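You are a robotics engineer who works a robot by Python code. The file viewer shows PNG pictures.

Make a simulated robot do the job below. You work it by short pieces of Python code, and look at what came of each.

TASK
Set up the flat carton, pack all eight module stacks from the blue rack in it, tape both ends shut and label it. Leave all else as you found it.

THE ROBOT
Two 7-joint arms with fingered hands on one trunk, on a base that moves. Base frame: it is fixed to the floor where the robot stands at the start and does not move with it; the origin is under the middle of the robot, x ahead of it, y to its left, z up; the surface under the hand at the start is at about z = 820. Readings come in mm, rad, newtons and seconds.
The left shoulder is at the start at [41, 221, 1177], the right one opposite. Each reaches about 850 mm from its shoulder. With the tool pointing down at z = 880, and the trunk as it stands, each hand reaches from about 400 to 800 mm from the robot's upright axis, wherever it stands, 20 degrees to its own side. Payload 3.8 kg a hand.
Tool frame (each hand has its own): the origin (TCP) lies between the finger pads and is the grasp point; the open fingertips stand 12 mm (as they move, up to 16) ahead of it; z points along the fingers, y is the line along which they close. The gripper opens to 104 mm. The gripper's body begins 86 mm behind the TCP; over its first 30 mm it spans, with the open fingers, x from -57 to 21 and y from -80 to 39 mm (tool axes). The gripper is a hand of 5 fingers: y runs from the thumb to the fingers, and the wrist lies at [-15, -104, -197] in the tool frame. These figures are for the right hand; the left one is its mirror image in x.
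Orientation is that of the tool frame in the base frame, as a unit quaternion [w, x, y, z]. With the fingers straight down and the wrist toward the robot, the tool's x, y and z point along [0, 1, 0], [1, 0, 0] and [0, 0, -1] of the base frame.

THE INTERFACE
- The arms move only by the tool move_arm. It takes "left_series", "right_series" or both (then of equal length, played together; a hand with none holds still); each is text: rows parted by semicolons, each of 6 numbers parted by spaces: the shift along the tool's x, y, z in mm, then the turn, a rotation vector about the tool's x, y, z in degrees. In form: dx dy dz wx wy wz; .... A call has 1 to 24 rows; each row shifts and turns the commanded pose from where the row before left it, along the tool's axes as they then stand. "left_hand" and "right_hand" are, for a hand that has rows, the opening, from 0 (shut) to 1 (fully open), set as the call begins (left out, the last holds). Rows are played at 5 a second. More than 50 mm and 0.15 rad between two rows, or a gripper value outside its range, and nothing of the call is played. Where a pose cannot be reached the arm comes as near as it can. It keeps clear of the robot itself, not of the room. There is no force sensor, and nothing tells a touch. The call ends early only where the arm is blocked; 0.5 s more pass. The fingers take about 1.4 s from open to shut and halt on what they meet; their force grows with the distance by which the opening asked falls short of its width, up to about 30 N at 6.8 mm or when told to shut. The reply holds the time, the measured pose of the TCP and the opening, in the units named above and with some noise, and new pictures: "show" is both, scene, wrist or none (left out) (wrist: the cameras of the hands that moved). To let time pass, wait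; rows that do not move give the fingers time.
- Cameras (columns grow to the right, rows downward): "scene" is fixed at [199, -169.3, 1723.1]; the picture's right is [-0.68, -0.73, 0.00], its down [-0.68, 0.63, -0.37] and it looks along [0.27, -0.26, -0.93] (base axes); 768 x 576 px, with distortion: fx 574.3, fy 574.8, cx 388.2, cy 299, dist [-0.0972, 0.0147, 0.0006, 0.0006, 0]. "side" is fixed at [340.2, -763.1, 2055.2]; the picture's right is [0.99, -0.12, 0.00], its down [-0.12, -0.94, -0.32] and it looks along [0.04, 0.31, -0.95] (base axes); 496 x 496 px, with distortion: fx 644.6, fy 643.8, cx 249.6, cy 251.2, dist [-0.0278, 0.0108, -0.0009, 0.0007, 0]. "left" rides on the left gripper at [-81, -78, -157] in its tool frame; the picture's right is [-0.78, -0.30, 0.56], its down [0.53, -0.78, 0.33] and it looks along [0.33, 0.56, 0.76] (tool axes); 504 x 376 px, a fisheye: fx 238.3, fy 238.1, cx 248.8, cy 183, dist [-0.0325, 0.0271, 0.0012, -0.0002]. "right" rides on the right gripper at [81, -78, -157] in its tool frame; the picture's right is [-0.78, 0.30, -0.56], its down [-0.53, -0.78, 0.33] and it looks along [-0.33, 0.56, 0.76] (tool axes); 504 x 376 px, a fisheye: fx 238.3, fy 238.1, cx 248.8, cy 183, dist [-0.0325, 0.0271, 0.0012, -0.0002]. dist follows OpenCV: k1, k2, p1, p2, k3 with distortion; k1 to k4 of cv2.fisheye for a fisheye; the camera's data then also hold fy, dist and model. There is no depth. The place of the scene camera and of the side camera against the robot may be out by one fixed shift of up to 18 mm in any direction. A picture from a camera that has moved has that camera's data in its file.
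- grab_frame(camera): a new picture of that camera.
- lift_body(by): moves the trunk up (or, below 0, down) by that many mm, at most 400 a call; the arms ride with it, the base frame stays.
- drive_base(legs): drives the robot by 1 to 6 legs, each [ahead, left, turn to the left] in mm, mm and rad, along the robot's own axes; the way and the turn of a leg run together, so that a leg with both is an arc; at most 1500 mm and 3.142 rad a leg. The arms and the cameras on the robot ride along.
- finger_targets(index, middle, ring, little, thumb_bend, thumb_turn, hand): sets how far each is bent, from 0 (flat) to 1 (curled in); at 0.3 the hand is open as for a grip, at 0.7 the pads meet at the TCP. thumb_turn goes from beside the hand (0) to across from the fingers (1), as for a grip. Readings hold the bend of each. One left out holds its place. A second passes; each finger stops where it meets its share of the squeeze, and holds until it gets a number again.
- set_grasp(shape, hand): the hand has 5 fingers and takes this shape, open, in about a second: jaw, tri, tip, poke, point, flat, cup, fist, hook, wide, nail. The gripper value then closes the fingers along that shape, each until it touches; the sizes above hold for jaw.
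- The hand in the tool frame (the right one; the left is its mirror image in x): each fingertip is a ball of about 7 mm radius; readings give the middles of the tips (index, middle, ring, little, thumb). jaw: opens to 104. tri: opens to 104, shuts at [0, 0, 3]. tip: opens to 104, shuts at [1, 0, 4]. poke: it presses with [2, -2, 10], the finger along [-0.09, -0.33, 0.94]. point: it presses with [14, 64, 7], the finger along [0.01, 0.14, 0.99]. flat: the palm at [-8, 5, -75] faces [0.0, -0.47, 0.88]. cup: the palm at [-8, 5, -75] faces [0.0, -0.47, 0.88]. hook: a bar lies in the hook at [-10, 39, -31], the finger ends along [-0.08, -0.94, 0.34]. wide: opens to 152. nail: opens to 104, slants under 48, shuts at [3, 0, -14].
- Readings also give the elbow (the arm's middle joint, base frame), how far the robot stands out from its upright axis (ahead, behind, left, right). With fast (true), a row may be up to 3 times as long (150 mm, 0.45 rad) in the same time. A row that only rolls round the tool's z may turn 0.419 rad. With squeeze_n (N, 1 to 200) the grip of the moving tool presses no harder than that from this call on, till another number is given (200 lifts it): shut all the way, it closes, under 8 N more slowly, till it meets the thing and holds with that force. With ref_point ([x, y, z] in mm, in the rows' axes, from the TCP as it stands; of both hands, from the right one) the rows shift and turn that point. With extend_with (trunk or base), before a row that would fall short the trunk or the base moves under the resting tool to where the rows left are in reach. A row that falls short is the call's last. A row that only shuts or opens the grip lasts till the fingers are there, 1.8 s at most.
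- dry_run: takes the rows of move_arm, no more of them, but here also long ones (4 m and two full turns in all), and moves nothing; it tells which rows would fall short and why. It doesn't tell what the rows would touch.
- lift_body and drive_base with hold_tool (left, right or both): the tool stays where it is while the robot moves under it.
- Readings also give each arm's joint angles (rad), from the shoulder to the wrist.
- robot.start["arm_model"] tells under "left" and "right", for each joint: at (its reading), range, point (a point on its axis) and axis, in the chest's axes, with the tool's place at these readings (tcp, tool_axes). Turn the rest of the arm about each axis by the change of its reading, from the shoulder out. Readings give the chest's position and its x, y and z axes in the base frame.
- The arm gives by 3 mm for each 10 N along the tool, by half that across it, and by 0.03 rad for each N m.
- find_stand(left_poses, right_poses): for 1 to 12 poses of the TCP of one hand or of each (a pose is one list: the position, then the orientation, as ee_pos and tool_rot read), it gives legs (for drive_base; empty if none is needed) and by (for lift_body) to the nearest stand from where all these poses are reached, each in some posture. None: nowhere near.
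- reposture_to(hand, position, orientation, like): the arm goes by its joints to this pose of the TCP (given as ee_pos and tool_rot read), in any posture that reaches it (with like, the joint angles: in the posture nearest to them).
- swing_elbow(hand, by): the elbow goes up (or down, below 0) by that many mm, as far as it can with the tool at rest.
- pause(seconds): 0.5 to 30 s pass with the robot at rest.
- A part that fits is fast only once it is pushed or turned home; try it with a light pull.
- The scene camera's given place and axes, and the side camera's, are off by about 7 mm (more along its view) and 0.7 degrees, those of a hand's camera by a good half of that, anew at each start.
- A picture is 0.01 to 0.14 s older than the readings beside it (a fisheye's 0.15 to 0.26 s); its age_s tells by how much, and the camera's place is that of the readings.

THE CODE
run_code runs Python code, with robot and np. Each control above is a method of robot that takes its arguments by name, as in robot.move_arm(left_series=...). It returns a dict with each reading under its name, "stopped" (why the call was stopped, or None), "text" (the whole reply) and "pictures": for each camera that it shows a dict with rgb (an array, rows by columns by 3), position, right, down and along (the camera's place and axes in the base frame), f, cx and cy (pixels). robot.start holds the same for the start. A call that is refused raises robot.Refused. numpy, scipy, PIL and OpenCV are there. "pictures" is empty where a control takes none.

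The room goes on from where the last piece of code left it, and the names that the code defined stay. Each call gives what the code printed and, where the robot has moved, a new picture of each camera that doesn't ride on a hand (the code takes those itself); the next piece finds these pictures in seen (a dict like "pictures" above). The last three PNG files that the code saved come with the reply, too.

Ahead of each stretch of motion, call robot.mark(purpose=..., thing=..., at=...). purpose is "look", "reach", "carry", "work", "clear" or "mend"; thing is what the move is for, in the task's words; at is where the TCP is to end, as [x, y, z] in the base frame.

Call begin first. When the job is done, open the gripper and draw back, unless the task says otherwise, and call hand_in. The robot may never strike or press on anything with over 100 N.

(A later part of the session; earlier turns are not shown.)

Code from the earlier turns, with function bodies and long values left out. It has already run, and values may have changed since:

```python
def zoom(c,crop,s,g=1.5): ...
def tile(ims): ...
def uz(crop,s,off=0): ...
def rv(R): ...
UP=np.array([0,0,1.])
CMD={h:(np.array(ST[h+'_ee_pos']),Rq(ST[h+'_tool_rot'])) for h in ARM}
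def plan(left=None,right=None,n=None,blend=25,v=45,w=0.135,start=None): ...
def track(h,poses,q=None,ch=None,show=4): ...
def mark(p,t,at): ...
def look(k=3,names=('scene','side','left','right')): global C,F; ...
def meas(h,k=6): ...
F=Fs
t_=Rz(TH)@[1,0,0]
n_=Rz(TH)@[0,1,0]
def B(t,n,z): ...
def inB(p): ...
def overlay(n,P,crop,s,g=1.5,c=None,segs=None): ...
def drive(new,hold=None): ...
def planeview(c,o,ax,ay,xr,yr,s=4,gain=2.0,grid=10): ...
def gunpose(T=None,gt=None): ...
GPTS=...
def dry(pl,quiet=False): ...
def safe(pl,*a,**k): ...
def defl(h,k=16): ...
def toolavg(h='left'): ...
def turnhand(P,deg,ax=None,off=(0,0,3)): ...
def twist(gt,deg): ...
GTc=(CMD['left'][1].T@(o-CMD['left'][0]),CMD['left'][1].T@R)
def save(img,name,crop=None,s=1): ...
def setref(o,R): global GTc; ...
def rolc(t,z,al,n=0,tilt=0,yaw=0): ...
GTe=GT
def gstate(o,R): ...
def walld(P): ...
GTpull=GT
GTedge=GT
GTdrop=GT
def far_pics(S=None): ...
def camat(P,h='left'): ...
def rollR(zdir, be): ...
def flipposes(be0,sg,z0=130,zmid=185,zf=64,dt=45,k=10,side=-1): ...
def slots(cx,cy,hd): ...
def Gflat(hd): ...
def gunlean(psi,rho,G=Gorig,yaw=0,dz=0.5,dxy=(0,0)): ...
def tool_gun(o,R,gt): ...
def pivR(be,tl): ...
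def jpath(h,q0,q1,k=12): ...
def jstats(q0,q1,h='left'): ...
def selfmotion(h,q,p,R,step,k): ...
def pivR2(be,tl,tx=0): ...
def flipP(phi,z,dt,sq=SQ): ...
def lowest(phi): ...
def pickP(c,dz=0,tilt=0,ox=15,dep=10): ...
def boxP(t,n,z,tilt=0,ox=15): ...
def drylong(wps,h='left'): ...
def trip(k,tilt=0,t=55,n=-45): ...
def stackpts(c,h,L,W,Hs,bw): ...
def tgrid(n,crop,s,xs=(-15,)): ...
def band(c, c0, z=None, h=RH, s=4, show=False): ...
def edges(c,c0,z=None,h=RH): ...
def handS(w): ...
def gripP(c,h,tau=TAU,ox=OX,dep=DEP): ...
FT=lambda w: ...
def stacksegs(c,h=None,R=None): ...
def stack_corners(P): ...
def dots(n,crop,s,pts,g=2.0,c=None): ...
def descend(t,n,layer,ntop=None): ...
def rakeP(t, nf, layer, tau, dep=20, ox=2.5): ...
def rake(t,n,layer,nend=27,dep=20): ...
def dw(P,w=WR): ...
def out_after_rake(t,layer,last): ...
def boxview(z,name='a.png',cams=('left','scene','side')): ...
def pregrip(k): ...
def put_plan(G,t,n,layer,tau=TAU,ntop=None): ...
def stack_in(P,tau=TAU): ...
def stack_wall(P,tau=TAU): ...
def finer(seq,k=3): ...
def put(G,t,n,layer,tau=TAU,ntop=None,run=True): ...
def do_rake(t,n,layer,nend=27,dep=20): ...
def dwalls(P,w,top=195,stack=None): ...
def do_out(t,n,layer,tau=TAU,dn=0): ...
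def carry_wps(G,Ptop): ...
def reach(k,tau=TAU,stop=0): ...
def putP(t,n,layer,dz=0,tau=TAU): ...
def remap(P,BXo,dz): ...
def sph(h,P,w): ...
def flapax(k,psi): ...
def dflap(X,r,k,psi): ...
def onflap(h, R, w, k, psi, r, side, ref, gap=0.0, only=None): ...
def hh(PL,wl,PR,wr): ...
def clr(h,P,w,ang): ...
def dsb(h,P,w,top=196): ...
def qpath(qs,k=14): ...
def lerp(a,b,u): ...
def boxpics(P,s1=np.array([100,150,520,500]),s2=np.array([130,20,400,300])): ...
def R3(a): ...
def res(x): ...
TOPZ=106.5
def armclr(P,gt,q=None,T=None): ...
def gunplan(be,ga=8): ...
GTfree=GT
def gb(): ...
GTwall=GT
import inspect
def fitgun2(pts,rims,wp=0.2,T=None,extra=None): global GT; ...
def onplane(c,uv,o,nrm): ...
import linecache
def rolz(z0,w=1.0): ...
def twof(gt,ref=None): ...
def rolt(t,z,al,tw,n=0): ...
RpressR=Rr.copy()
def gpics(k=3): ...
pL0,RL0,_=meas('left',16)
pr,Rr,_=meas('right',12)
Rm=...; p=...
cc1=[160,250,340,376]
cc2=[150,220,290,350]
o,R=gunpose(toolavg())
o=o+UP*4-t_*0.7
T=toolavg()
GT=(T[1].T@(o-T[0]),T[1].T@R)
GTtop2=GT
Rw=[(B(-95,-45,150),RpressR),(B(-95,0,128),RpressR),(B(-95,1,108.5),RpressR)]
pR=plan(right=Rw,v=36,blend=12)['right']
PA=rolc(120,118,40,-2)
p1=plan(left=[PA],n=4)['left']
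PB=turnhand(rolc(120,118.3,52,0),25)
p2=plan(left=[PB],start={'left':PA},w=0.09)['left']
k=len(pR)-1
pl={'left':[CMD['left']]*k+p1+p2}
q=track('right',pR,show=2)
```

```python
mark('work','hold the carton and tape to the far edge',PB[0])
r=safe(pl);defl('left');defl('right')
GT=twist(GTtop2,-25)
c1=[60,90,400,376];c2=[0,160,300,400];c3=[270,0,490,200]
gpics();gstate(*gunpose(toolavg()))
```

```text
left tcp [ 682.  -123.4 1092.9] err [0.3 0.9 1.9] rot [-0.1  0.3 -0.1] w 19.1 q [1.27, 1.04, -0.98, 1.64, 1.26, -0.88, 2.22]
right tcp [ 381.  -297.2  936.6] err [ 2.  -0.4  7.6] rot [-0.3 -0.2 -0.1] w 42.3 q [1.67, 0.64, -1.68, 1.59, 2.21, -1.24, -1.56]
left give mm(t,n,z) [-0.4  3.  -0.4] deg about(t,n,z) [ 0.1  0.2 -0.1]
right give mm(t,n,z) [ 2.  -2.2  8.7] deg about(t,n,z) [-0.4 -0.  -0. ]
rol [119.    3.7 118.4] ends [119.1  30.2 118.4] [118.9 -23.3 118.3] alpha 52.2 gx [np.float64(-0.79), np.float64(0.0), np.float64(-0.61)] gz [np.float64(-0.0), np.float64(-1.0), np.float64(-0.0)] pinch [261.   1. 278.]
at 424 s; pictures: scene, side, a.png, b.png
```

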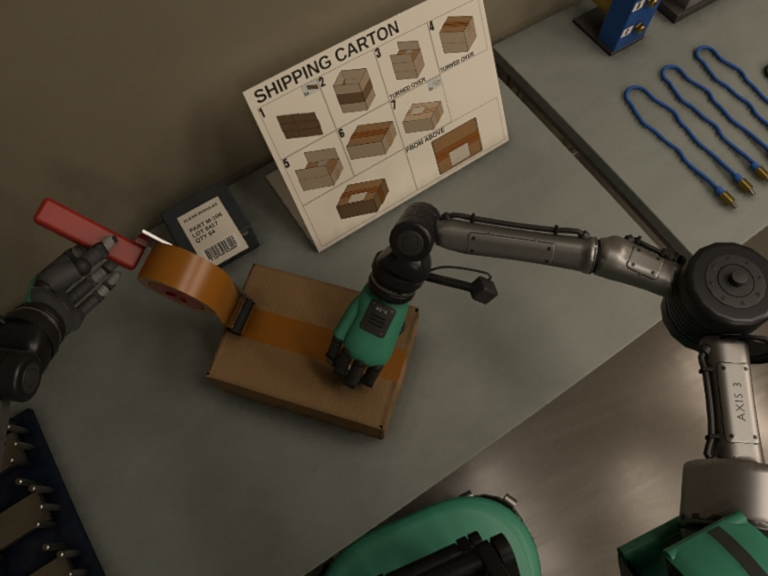

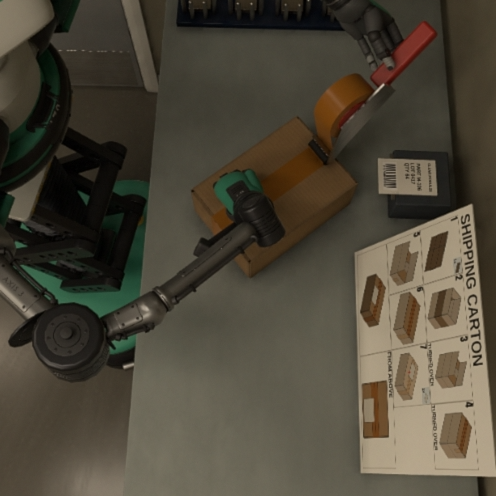

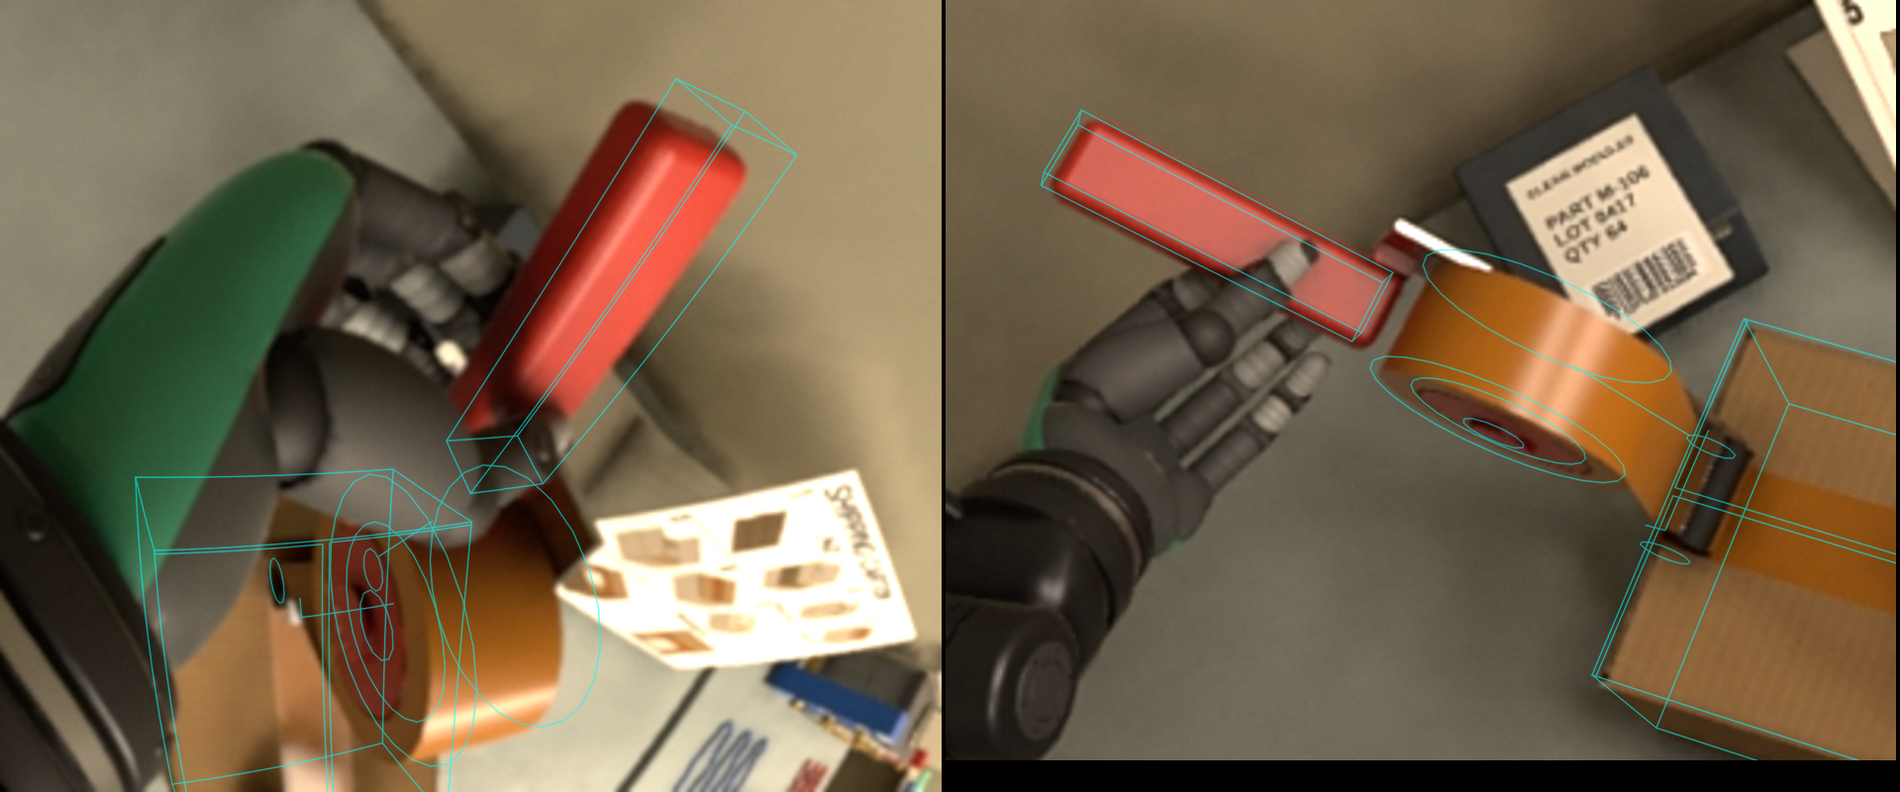

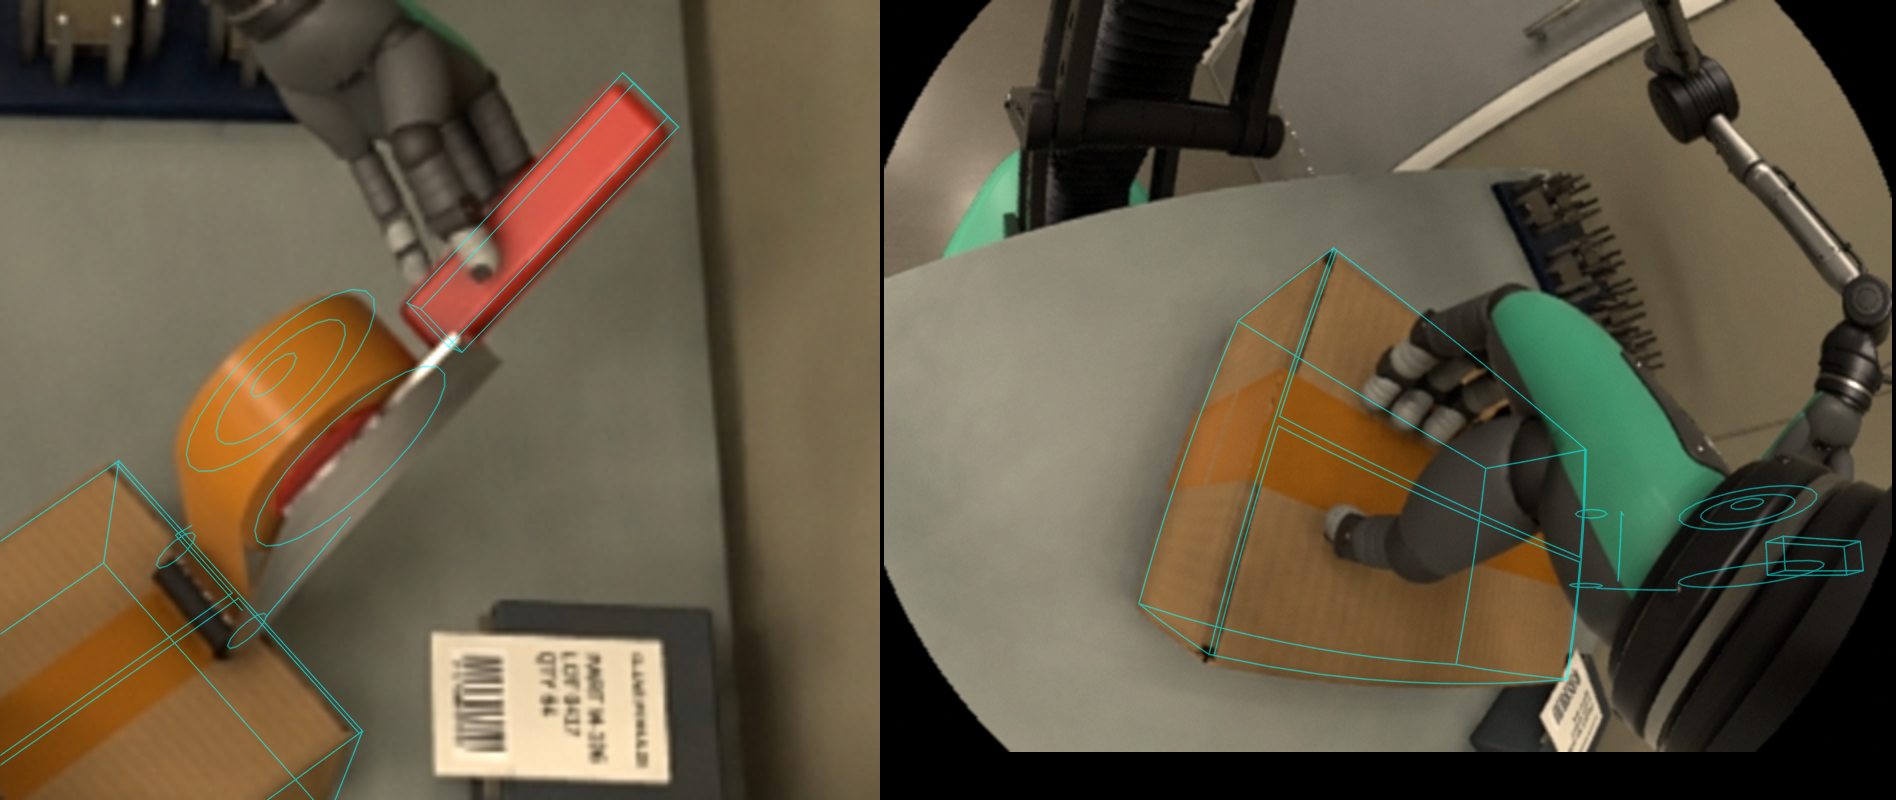

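```python
look(6)
cc1=[130,230,280,376];cc2=[125,220,285,350];cc3=[290,55,410,185]
save(tile([overlay('left',None,cc1,6,2.5,segs=[]),overlay('scene',None,cc2,6,2.4,segs=[])]),'a.png')
save(tile([overlay('side',None,[290,10,450,185],5,2.2,segs=[]),overlay('scene',None,[20,180,160,290],4,2.0,segs=[]),overlay('left',None,[240,110,350,220],4,2.0,segs=[])]),'b.png')
save(tile([planeview(F['scene'],B(0,0,TOPZ),t_,-n_,(60,160),(-60,60),6,2.8),planeview(F['side'],B(0,0,TOPZ),t_,-n_,(60,160),(-60,60),6,2.8),planeview(F['left'],B(0,0,TOPZ),t_,-n_,(60,160),(-60,60),6,3.5)]),'c.png')
```

```text
at 424 s; pictures: a.png, b.png, c.png
```

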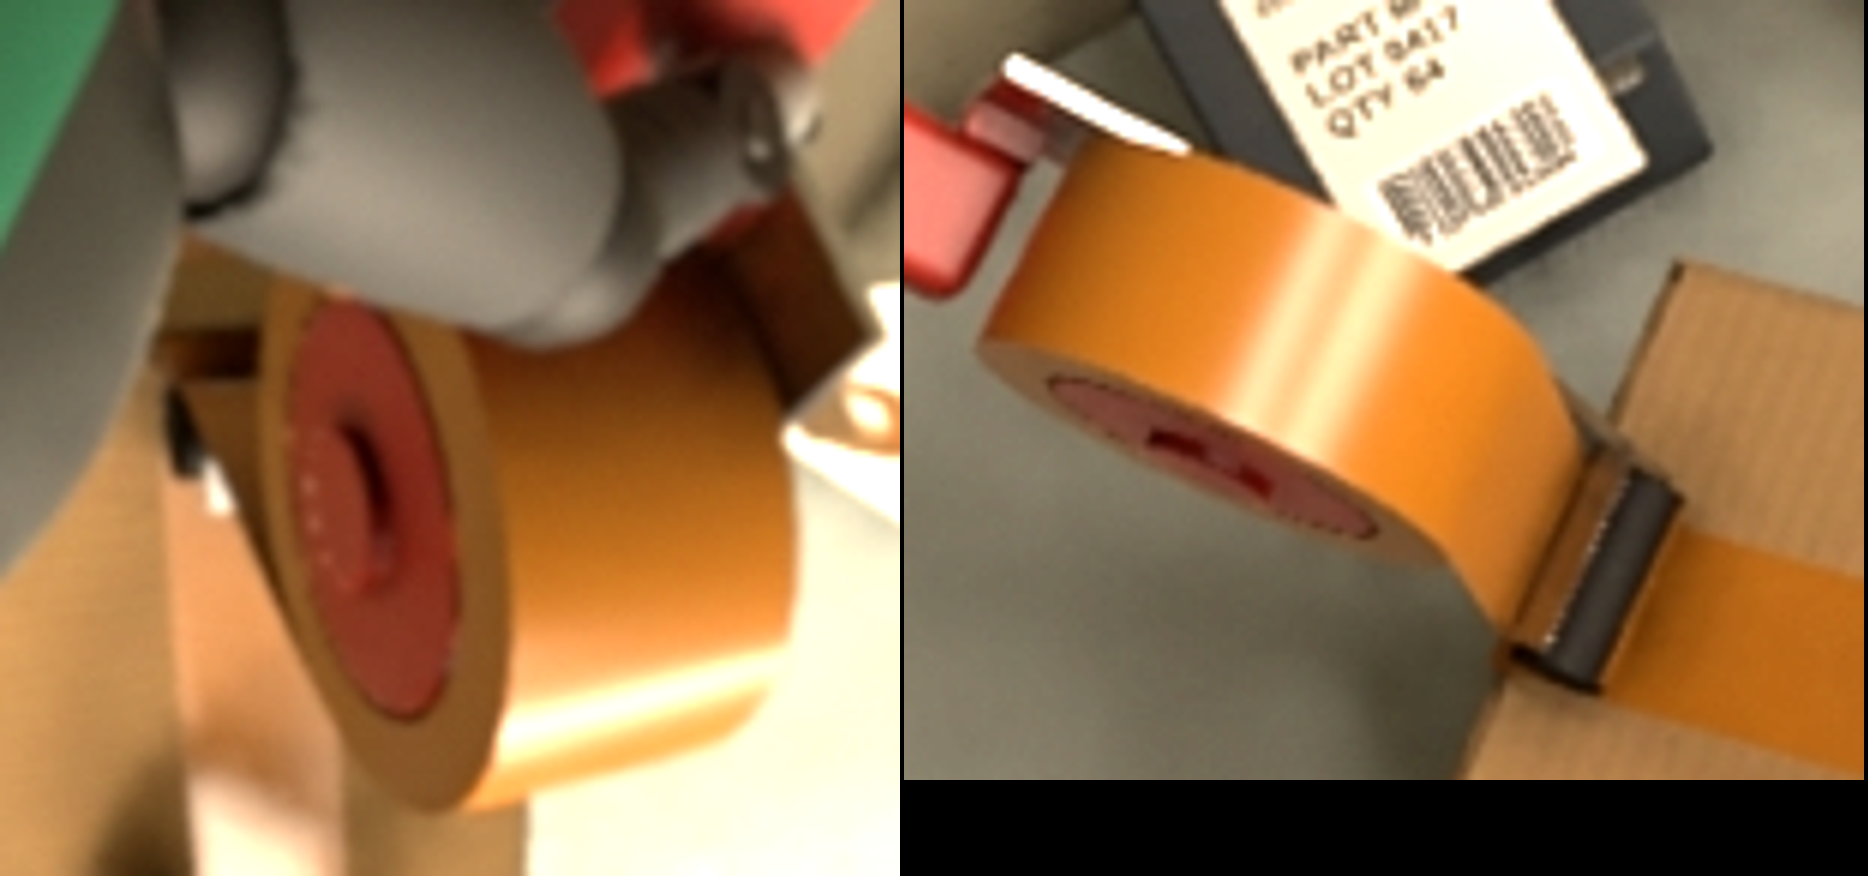

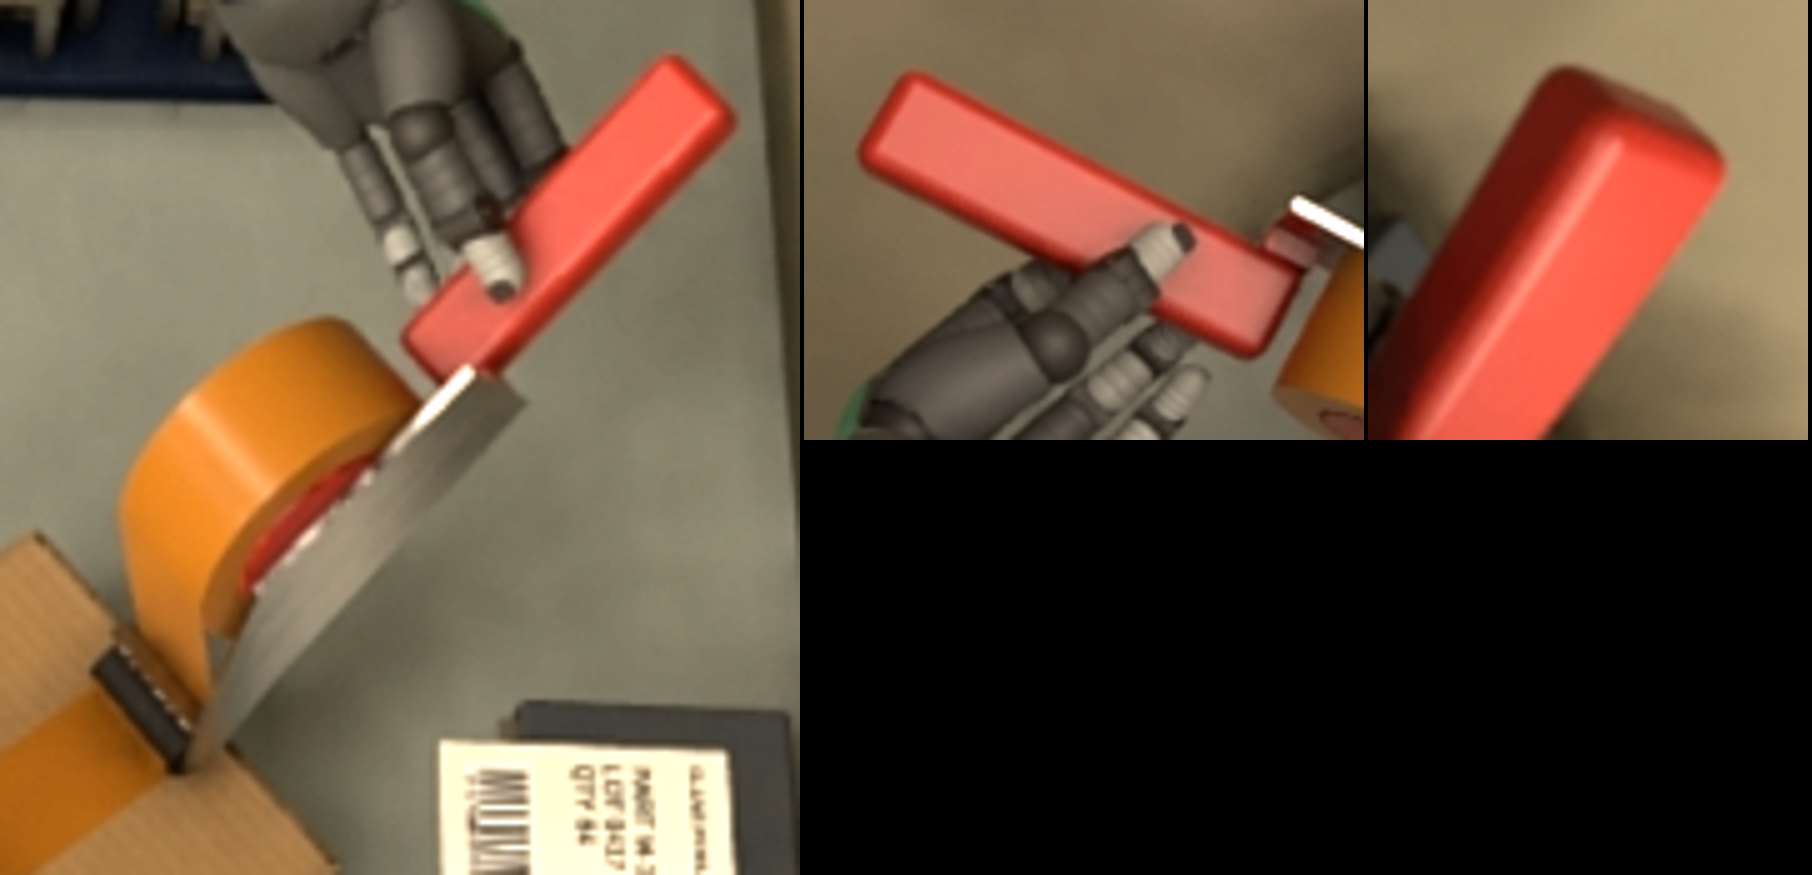

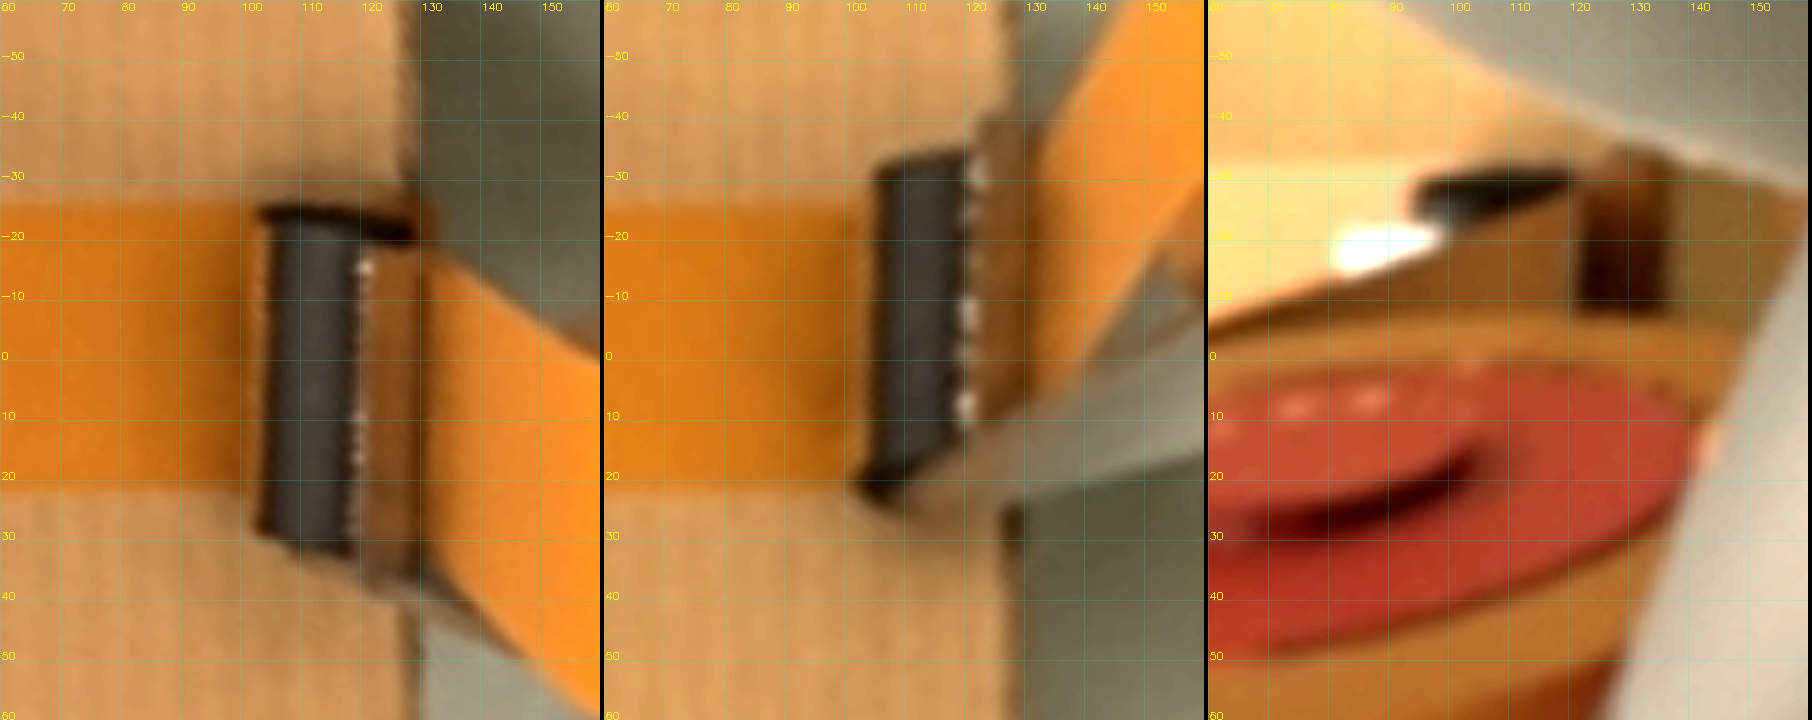

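```python
u1=uz(cc1,6);u2=uz(cc2,6,904);u3=uz([290,10,450,185],5)
o,R=fitgun2([('left',u1,{'knob':(328,510),(210.5,39,-30.5):(180,430)}),('left',uz([240,110,350,220],4,1368),{'tail':(1640,112)}),('scene',u2,{'knob':(1200,478),(210.5,39,-30.5):(1556,675)}),('scene',uz([20,180,160,290],4,804),{'tail':(884,113)}),('side',u3,{'tail':(708,86),(210.5,39,24):(198,748)})],
 [('left',u1,(107,-26,-26),54,[(262,400),(275,540),(340,720),(440,810),(505,680),(505,520),(475,360)]),
  ('left',u1,(107,-26,22),54,[(770,380),(800,540),(780,680)]),
  ('scene',u2,(107,-26,-26),54,[(980,350),(1050,345),(1200,400),(1330,470),(1440,552),(1300,535),(1100,445)]),
  ('scene',u2,(107,-26,22),54,[(1230,160),(1380,235),(1500,315)])],extra=rolz(118.0,1.0))
gstate(o,R);print(twof(GT),GT[0],GTfree[0]);S=gb()
save(tile([overlay('left',None,c1,2.6,2,segs=S),overlay('scene',None,c2,3.2,1.8,segs=S)]),'a.png')
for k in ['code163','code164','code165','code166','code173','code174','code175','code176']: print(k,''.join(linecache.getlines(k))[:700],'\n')
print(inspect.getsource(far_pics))
```

```text
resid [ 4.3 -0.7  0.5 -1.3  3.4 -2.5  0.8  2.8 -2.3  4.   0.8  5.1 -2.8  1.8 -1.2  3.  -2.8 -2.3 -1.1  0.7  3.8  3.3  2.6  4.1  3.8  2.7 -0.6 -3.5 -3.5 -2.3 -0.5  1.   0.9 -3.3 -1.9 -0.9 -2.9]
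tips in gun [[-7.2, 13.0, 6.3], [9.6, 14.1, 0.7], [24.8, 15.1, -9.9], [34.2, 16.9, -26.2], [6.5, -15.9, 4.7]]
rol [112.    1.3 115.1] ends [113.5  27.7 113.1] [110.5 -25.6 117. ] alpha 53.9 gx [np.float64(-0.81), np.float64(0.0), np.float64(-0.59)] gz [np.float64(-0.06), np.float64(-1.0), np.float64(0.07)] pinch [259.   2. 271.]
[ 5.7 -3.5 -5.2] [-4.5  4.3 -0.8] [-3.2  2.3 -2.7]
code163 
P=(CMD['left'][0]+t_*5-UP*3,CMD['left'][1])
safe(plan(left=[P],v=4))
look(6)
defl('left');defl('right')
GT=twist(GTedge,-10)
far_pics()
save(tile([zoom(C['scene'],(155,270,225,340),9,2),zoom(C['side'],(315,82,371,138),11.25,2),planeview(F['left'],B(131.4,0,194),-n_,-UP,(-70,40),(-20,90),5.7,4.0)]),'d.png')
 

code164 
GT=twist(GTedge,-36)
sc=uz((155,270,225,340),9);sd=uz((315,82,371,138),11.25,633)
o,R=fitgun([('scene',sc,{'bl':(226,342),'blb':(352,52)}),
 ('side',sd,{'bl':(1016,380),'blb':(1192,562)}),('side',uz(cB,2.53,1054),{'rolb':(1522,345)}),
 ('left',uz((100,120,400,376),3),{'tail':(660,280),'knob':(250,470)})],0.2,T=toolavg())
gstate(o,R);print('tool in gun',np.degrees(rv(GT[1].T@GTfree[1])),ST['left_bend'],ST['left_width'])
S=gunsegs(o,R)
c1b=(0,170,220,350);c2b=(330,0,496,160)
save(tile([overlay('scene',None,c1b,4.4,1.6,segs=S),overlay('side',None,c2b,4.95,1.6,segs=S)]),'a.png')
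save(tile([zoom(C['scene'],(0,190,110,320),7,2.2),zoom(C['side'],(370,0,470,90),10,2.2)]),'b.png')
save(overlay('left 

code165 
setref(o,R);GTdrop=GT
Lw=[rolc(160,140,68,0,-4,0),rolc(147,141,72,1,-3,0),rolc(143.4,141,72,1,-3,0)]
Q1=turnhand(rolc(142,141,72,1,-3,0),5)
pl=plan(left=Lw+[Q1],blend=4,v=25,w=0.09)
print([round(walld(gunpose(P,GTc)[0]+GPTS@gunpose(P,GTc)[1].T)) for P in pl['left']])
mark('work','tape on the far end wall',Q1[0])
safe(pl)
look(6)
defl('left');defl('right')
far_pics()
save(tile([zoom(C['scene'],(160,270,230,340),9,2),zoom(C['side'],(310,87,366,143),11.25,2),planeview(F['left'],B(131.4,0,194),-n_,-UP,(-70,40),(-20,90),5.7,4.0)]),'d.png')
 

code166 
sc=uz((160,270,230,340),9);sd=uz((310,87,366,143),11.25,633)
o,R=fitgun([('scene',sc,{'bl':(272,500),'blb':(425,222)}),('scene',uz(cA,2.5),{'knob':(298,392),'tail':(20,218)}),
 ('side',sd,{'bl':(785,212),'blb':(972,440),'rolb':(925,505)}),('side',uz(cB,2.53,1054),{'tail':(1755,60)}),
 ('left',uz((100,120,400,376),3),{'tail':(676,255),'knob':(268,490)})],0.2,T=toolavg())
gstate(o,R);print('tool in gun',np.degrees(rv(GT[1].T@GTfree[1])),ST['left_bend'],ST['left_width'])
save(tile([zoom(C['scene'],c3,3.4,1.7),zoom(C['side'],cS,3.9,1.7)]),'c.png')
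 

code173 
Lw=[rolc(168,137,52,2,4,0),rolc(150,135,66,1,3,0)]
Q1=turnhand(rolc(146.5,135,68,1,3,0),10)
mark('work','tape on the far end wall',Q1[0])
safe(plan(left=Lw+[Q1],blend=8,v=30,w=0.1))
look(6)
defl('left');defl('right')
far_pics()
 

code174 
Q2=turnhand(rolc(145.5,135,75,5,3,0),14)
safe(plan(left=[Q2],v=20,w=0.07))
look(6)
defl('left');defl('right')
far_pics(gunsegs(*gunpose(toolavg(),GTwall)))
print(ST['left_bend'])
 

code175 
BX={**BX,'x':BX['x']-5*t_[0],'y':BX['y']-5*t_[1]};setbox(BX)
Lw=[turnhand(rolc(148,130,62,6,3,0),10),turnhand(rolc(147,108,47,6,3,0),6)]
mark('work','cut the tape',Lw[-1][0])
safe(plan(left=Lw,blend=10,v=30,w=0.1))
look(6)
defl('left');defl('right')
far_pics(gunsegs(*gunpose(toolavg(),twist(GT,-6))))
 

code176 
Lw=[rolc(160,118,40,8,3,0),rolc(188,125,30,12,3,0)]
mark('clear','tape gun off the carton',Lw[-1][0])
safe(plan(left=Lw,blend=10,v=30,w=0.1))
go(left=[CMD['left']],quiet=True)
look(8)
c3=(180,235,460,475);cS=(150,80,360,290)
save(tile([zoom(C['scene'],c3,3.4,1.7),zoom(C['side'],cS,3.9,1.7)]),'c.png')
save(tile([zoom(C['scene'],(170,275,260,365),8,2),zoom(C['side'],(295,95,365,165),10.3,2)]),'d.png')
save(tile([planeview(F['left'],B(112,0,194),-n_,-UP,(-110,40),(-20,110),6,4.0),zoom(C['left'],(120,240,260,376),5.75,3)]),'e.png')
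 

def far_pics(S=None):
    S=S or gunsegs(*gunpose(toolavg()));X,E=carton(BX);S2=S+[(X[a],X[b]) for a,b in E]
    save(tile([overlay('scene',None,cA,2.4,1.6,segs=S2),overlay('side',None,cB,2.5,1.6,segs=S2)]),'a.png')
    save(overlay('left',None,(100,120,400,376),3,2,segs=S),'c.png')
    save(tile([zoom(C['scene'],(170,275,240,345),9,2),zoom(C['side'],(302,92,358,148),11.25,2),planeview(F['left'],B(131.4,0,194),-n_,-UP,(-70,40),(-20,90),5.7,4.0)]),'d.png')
at 424 s; pictures: a.png
```

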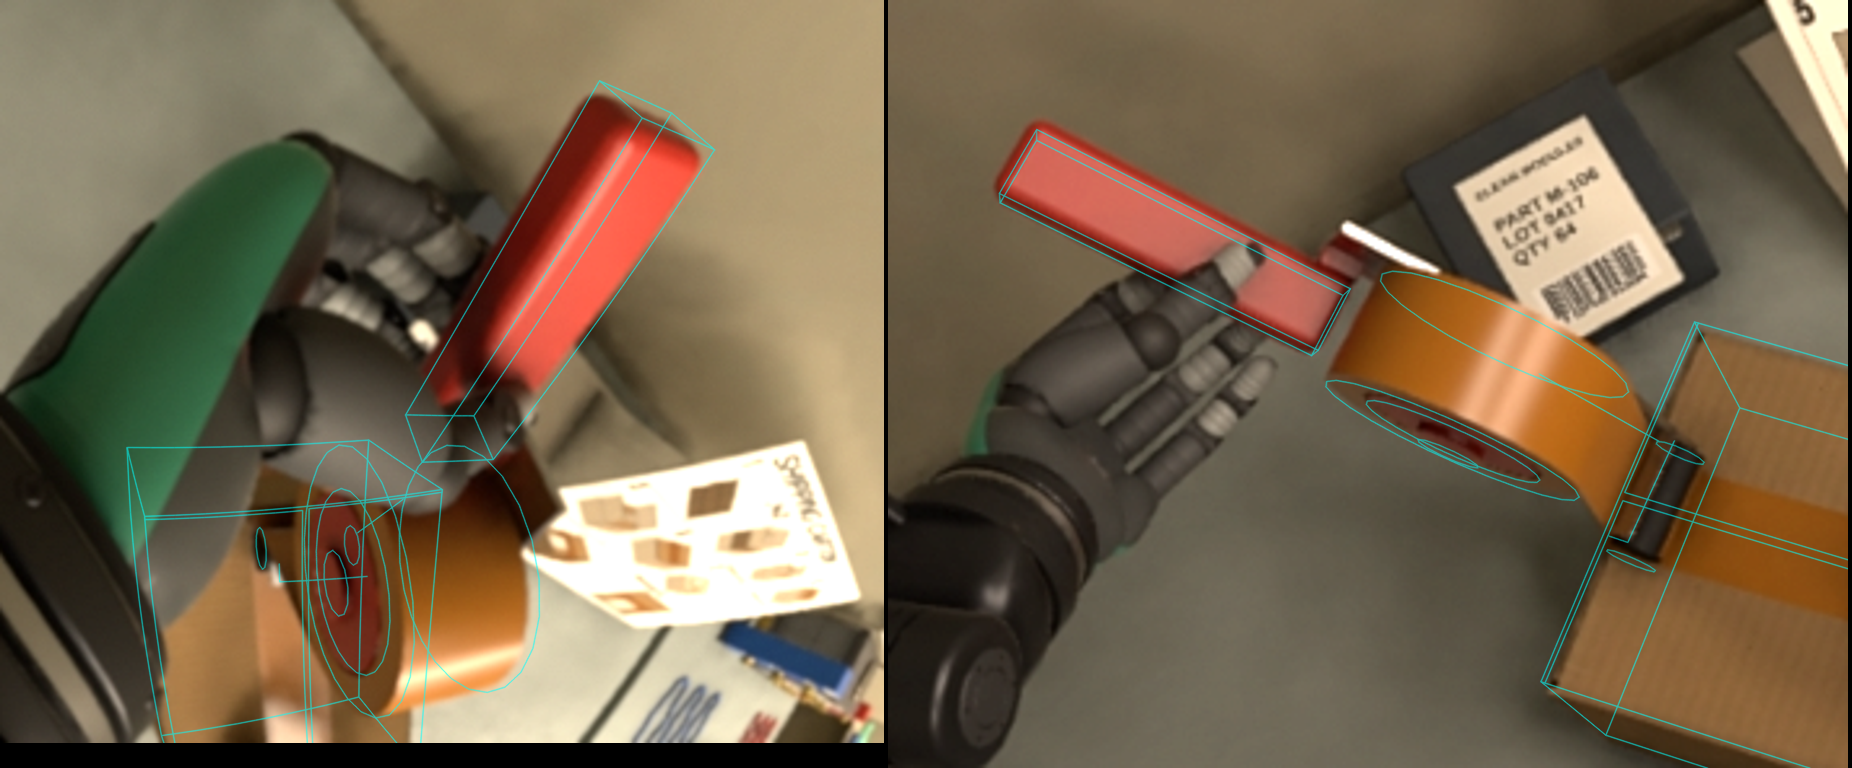

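```python
print(twof(GTdrop),twof(GTwall),twof(GTpull),twof(GTe),twof(GTedge))
setref(o,R);GTe2=GT;GTc0=GTc
# keep the measured side tilt of the grip, assume the head sags 11 deg once it hangs free
GTc=twist(GTc0,-11)
Lw=[rolc(126,128,59,2,-2,1),rolc(150,122,64,2,-1,0),rolc(157,98,67,2,0,0)]
pl=plan(left=Lw,blend=10,v=22,w=0.1);print(len(pl['left']))
print([round(walld(gunpose(P,GTc)[0]+GPTS@gunpose(P,GTc)[1].T)) for P in pl['left']])
track('left',pl['left']);print([inB(P[0]).round().tolist() for P in Lw]);dry(pl)
```

```text
[  9.7 -12.8  25.9] [-1.1 -0.7  3.8] [-7.8 -9.8 -3.3] [ 5.5 -3.2 -7.7] [ -2.7 -10.8 -10.5]
8
[129, 120, 112, 100, 83, 70, 63, 59]
   3 [1.28, 0.92, -0.87, 1.37, 1.46, -1.08, 2.14] e 0 m 0.86 [ 341.  224. 1119.]
   7 [1.29, 0.76, -0.83, 0.99, 1.54, -1.16, 1.91] e 0 m 0.85 [ 359.  182. 1110.]
left worst margin 0.79 err 0 step 0.13
[[281.0, 5.0, 270.0], [317.0, -0.0, 250.0], [330.0, -2.0, 217.0]]
dry n=8: every row is in reach
at 424 s; pictures: scene, side
```

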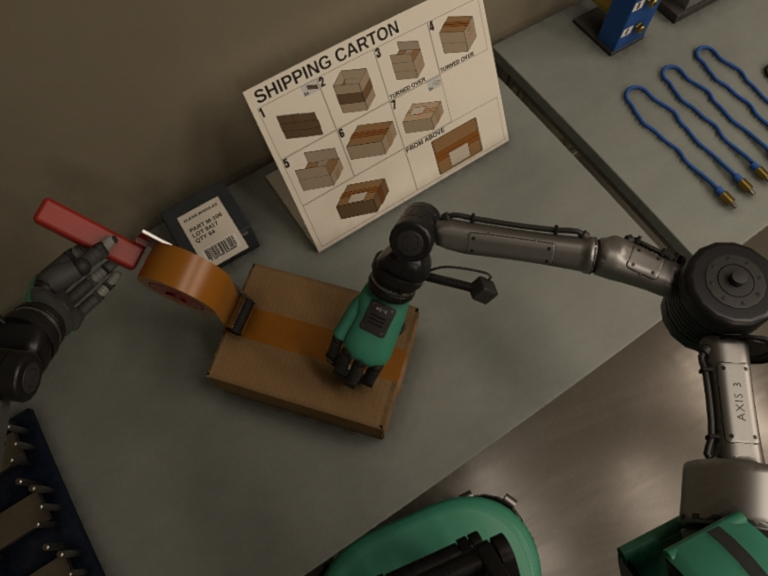

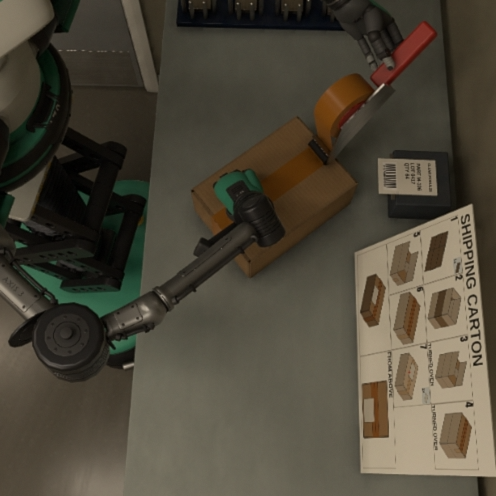

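```python
Pw=rolc(102,144,67,2,0,0);print(inB(Pw[0]))
mark('work','tape round the far edge',Pw[0])
safe(plan(left=[Pw],v=22,w=0.1));defl('left')
GT=twist(GTe2,-14)
c2=[0,180,300,400]
def gpics(k=4):
    look(k);S=gb()
    save(tile([overlay('left',None,c1,2.6,2,segs=S),overlay('scene',None,c2,3.2,1.8,segs=S)]),'a.png')
    save(tile([overlay('side',None,c3,4,1.8,segs=S),overlay('scene',None,[180,270,280,360],9,2.2,segs=[])]),'b.png')
gpics();gstate(*gunpose(toolavg()))
```

```text
[275.2  -2.3 263. ]
left tcp [ 702.2 -114.1 1083.8] err [0.3 1.8 0.3] rot [ 0.1 -0.4  0. ] w 17.4 q [1.33, 0.9, -0.92, 1.32, 1.56, -1.14, 2.17]
left give mm(t,n,z) [ 0.8  0.9 -0.2] deg about(t,n,z) [-0.1 -0.5  0.1]
rol [111.4  -1.1 133. ] ends [111.3  25.4 132.9] [111.5 -28.1 133.1] alpha 63.3 gx [np.float64(-0.89), np.float64(-0.0), np.float64(-0.45)] gz [np.float64(0.0), np.float64(-1.0), np.float64(0.0)] pinch [282.  -2. 262.]
at 425 s; pictures: scene, side, a.png, b.png
```

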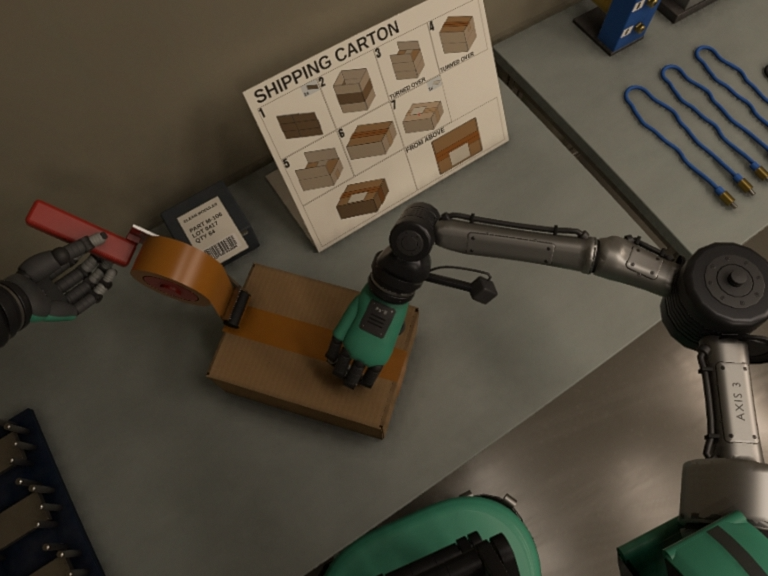

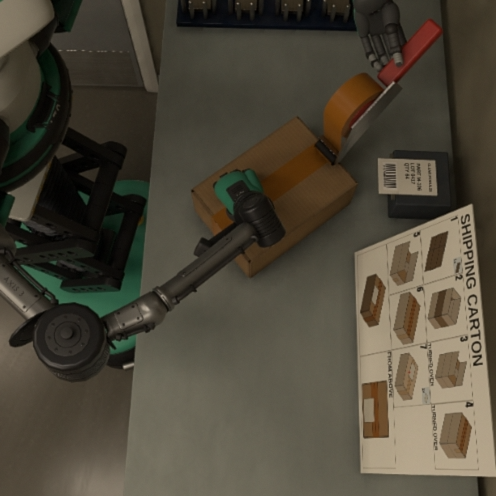

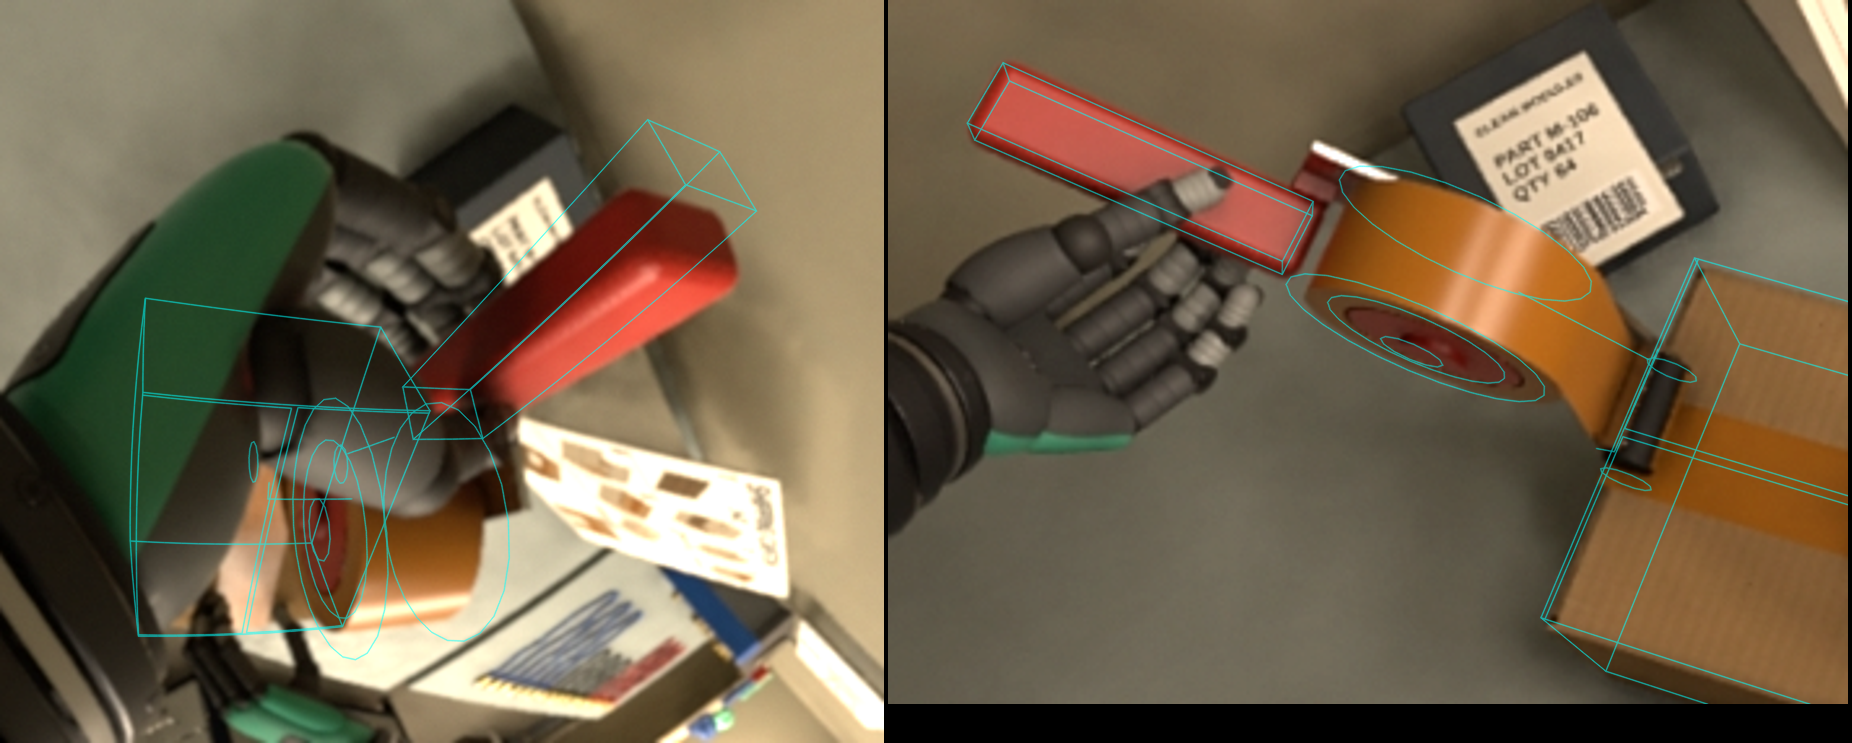

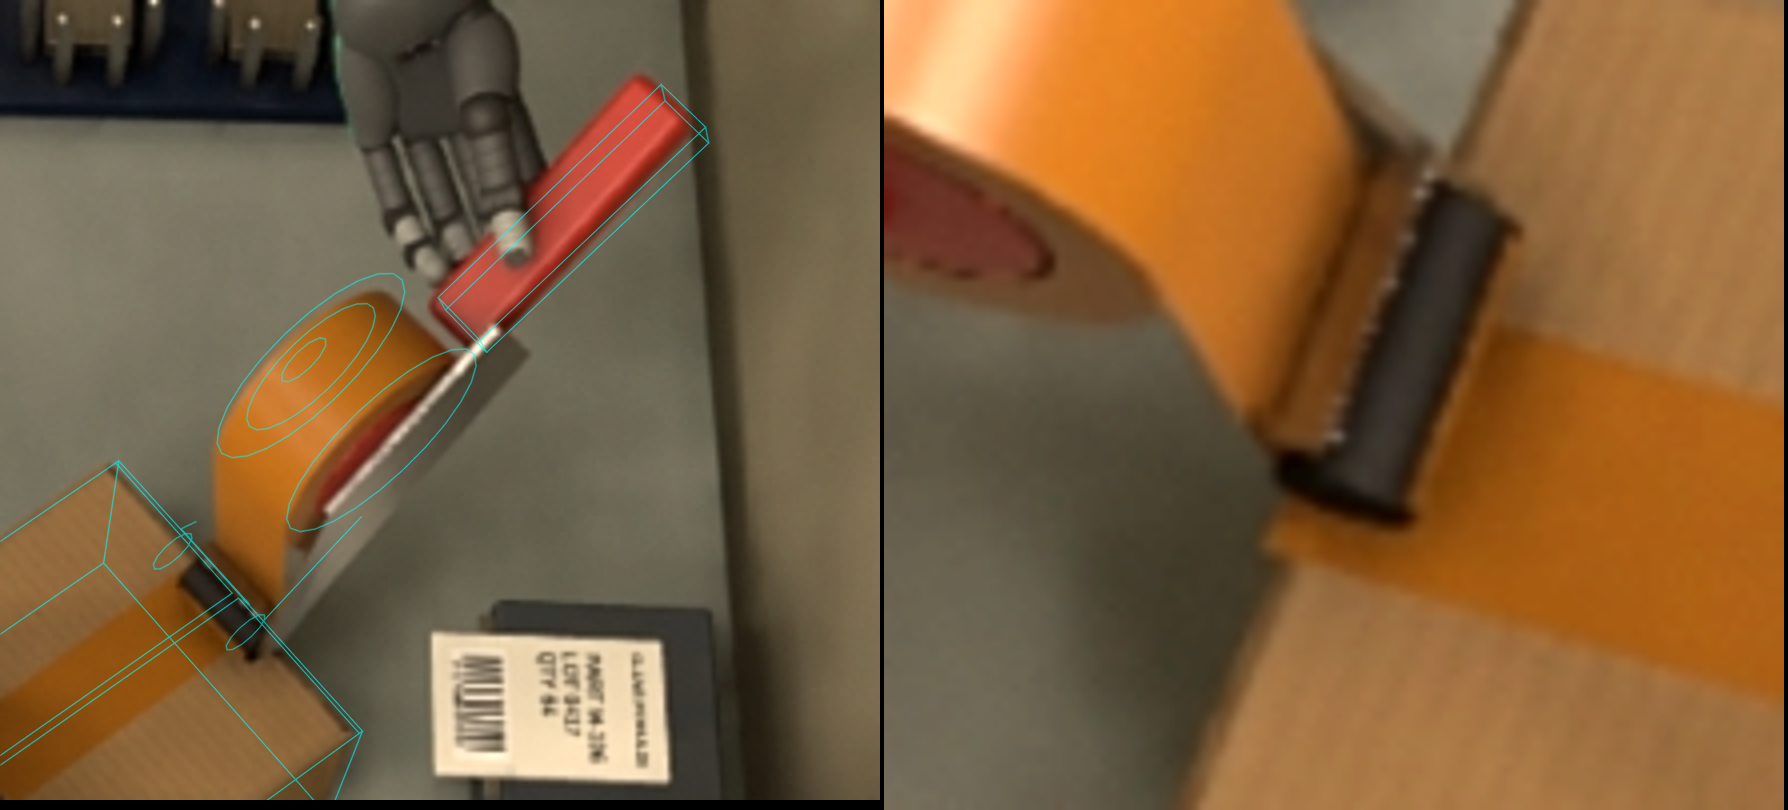

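```python
def gunzoom(cl,cs,cd,k=0):
    if k: look(k)
    global UL,US,UD
    sl=min(900/(cl[2]-cl[0]),900/(cl[3]-cl[1]));ss=min(1850/(cs[2]-cs[0]),950/(cs[3]-cs[1]));sd=min(900/(cd[2]-cd[0]),900/(cd[3]-cd[1]))
    A_=zoom(F['left'],cl,sl,2.5);D_=zoom(F['side'],cd,sd,2.2)
    save(tile([A_,D_]),'a.png');save(zoom(F['scene'],cs,ss,2.3),'b.png')
    UL=uz(cl,sl);UD=uz(cd,sd,A_.shape[1]+4);US=uz(cs,ss)
gunzoom([150,140,360,350],[10,185,280,345],[295,5,460,180])
```

```text
at 425 s; pictures: a.png, b.png
```

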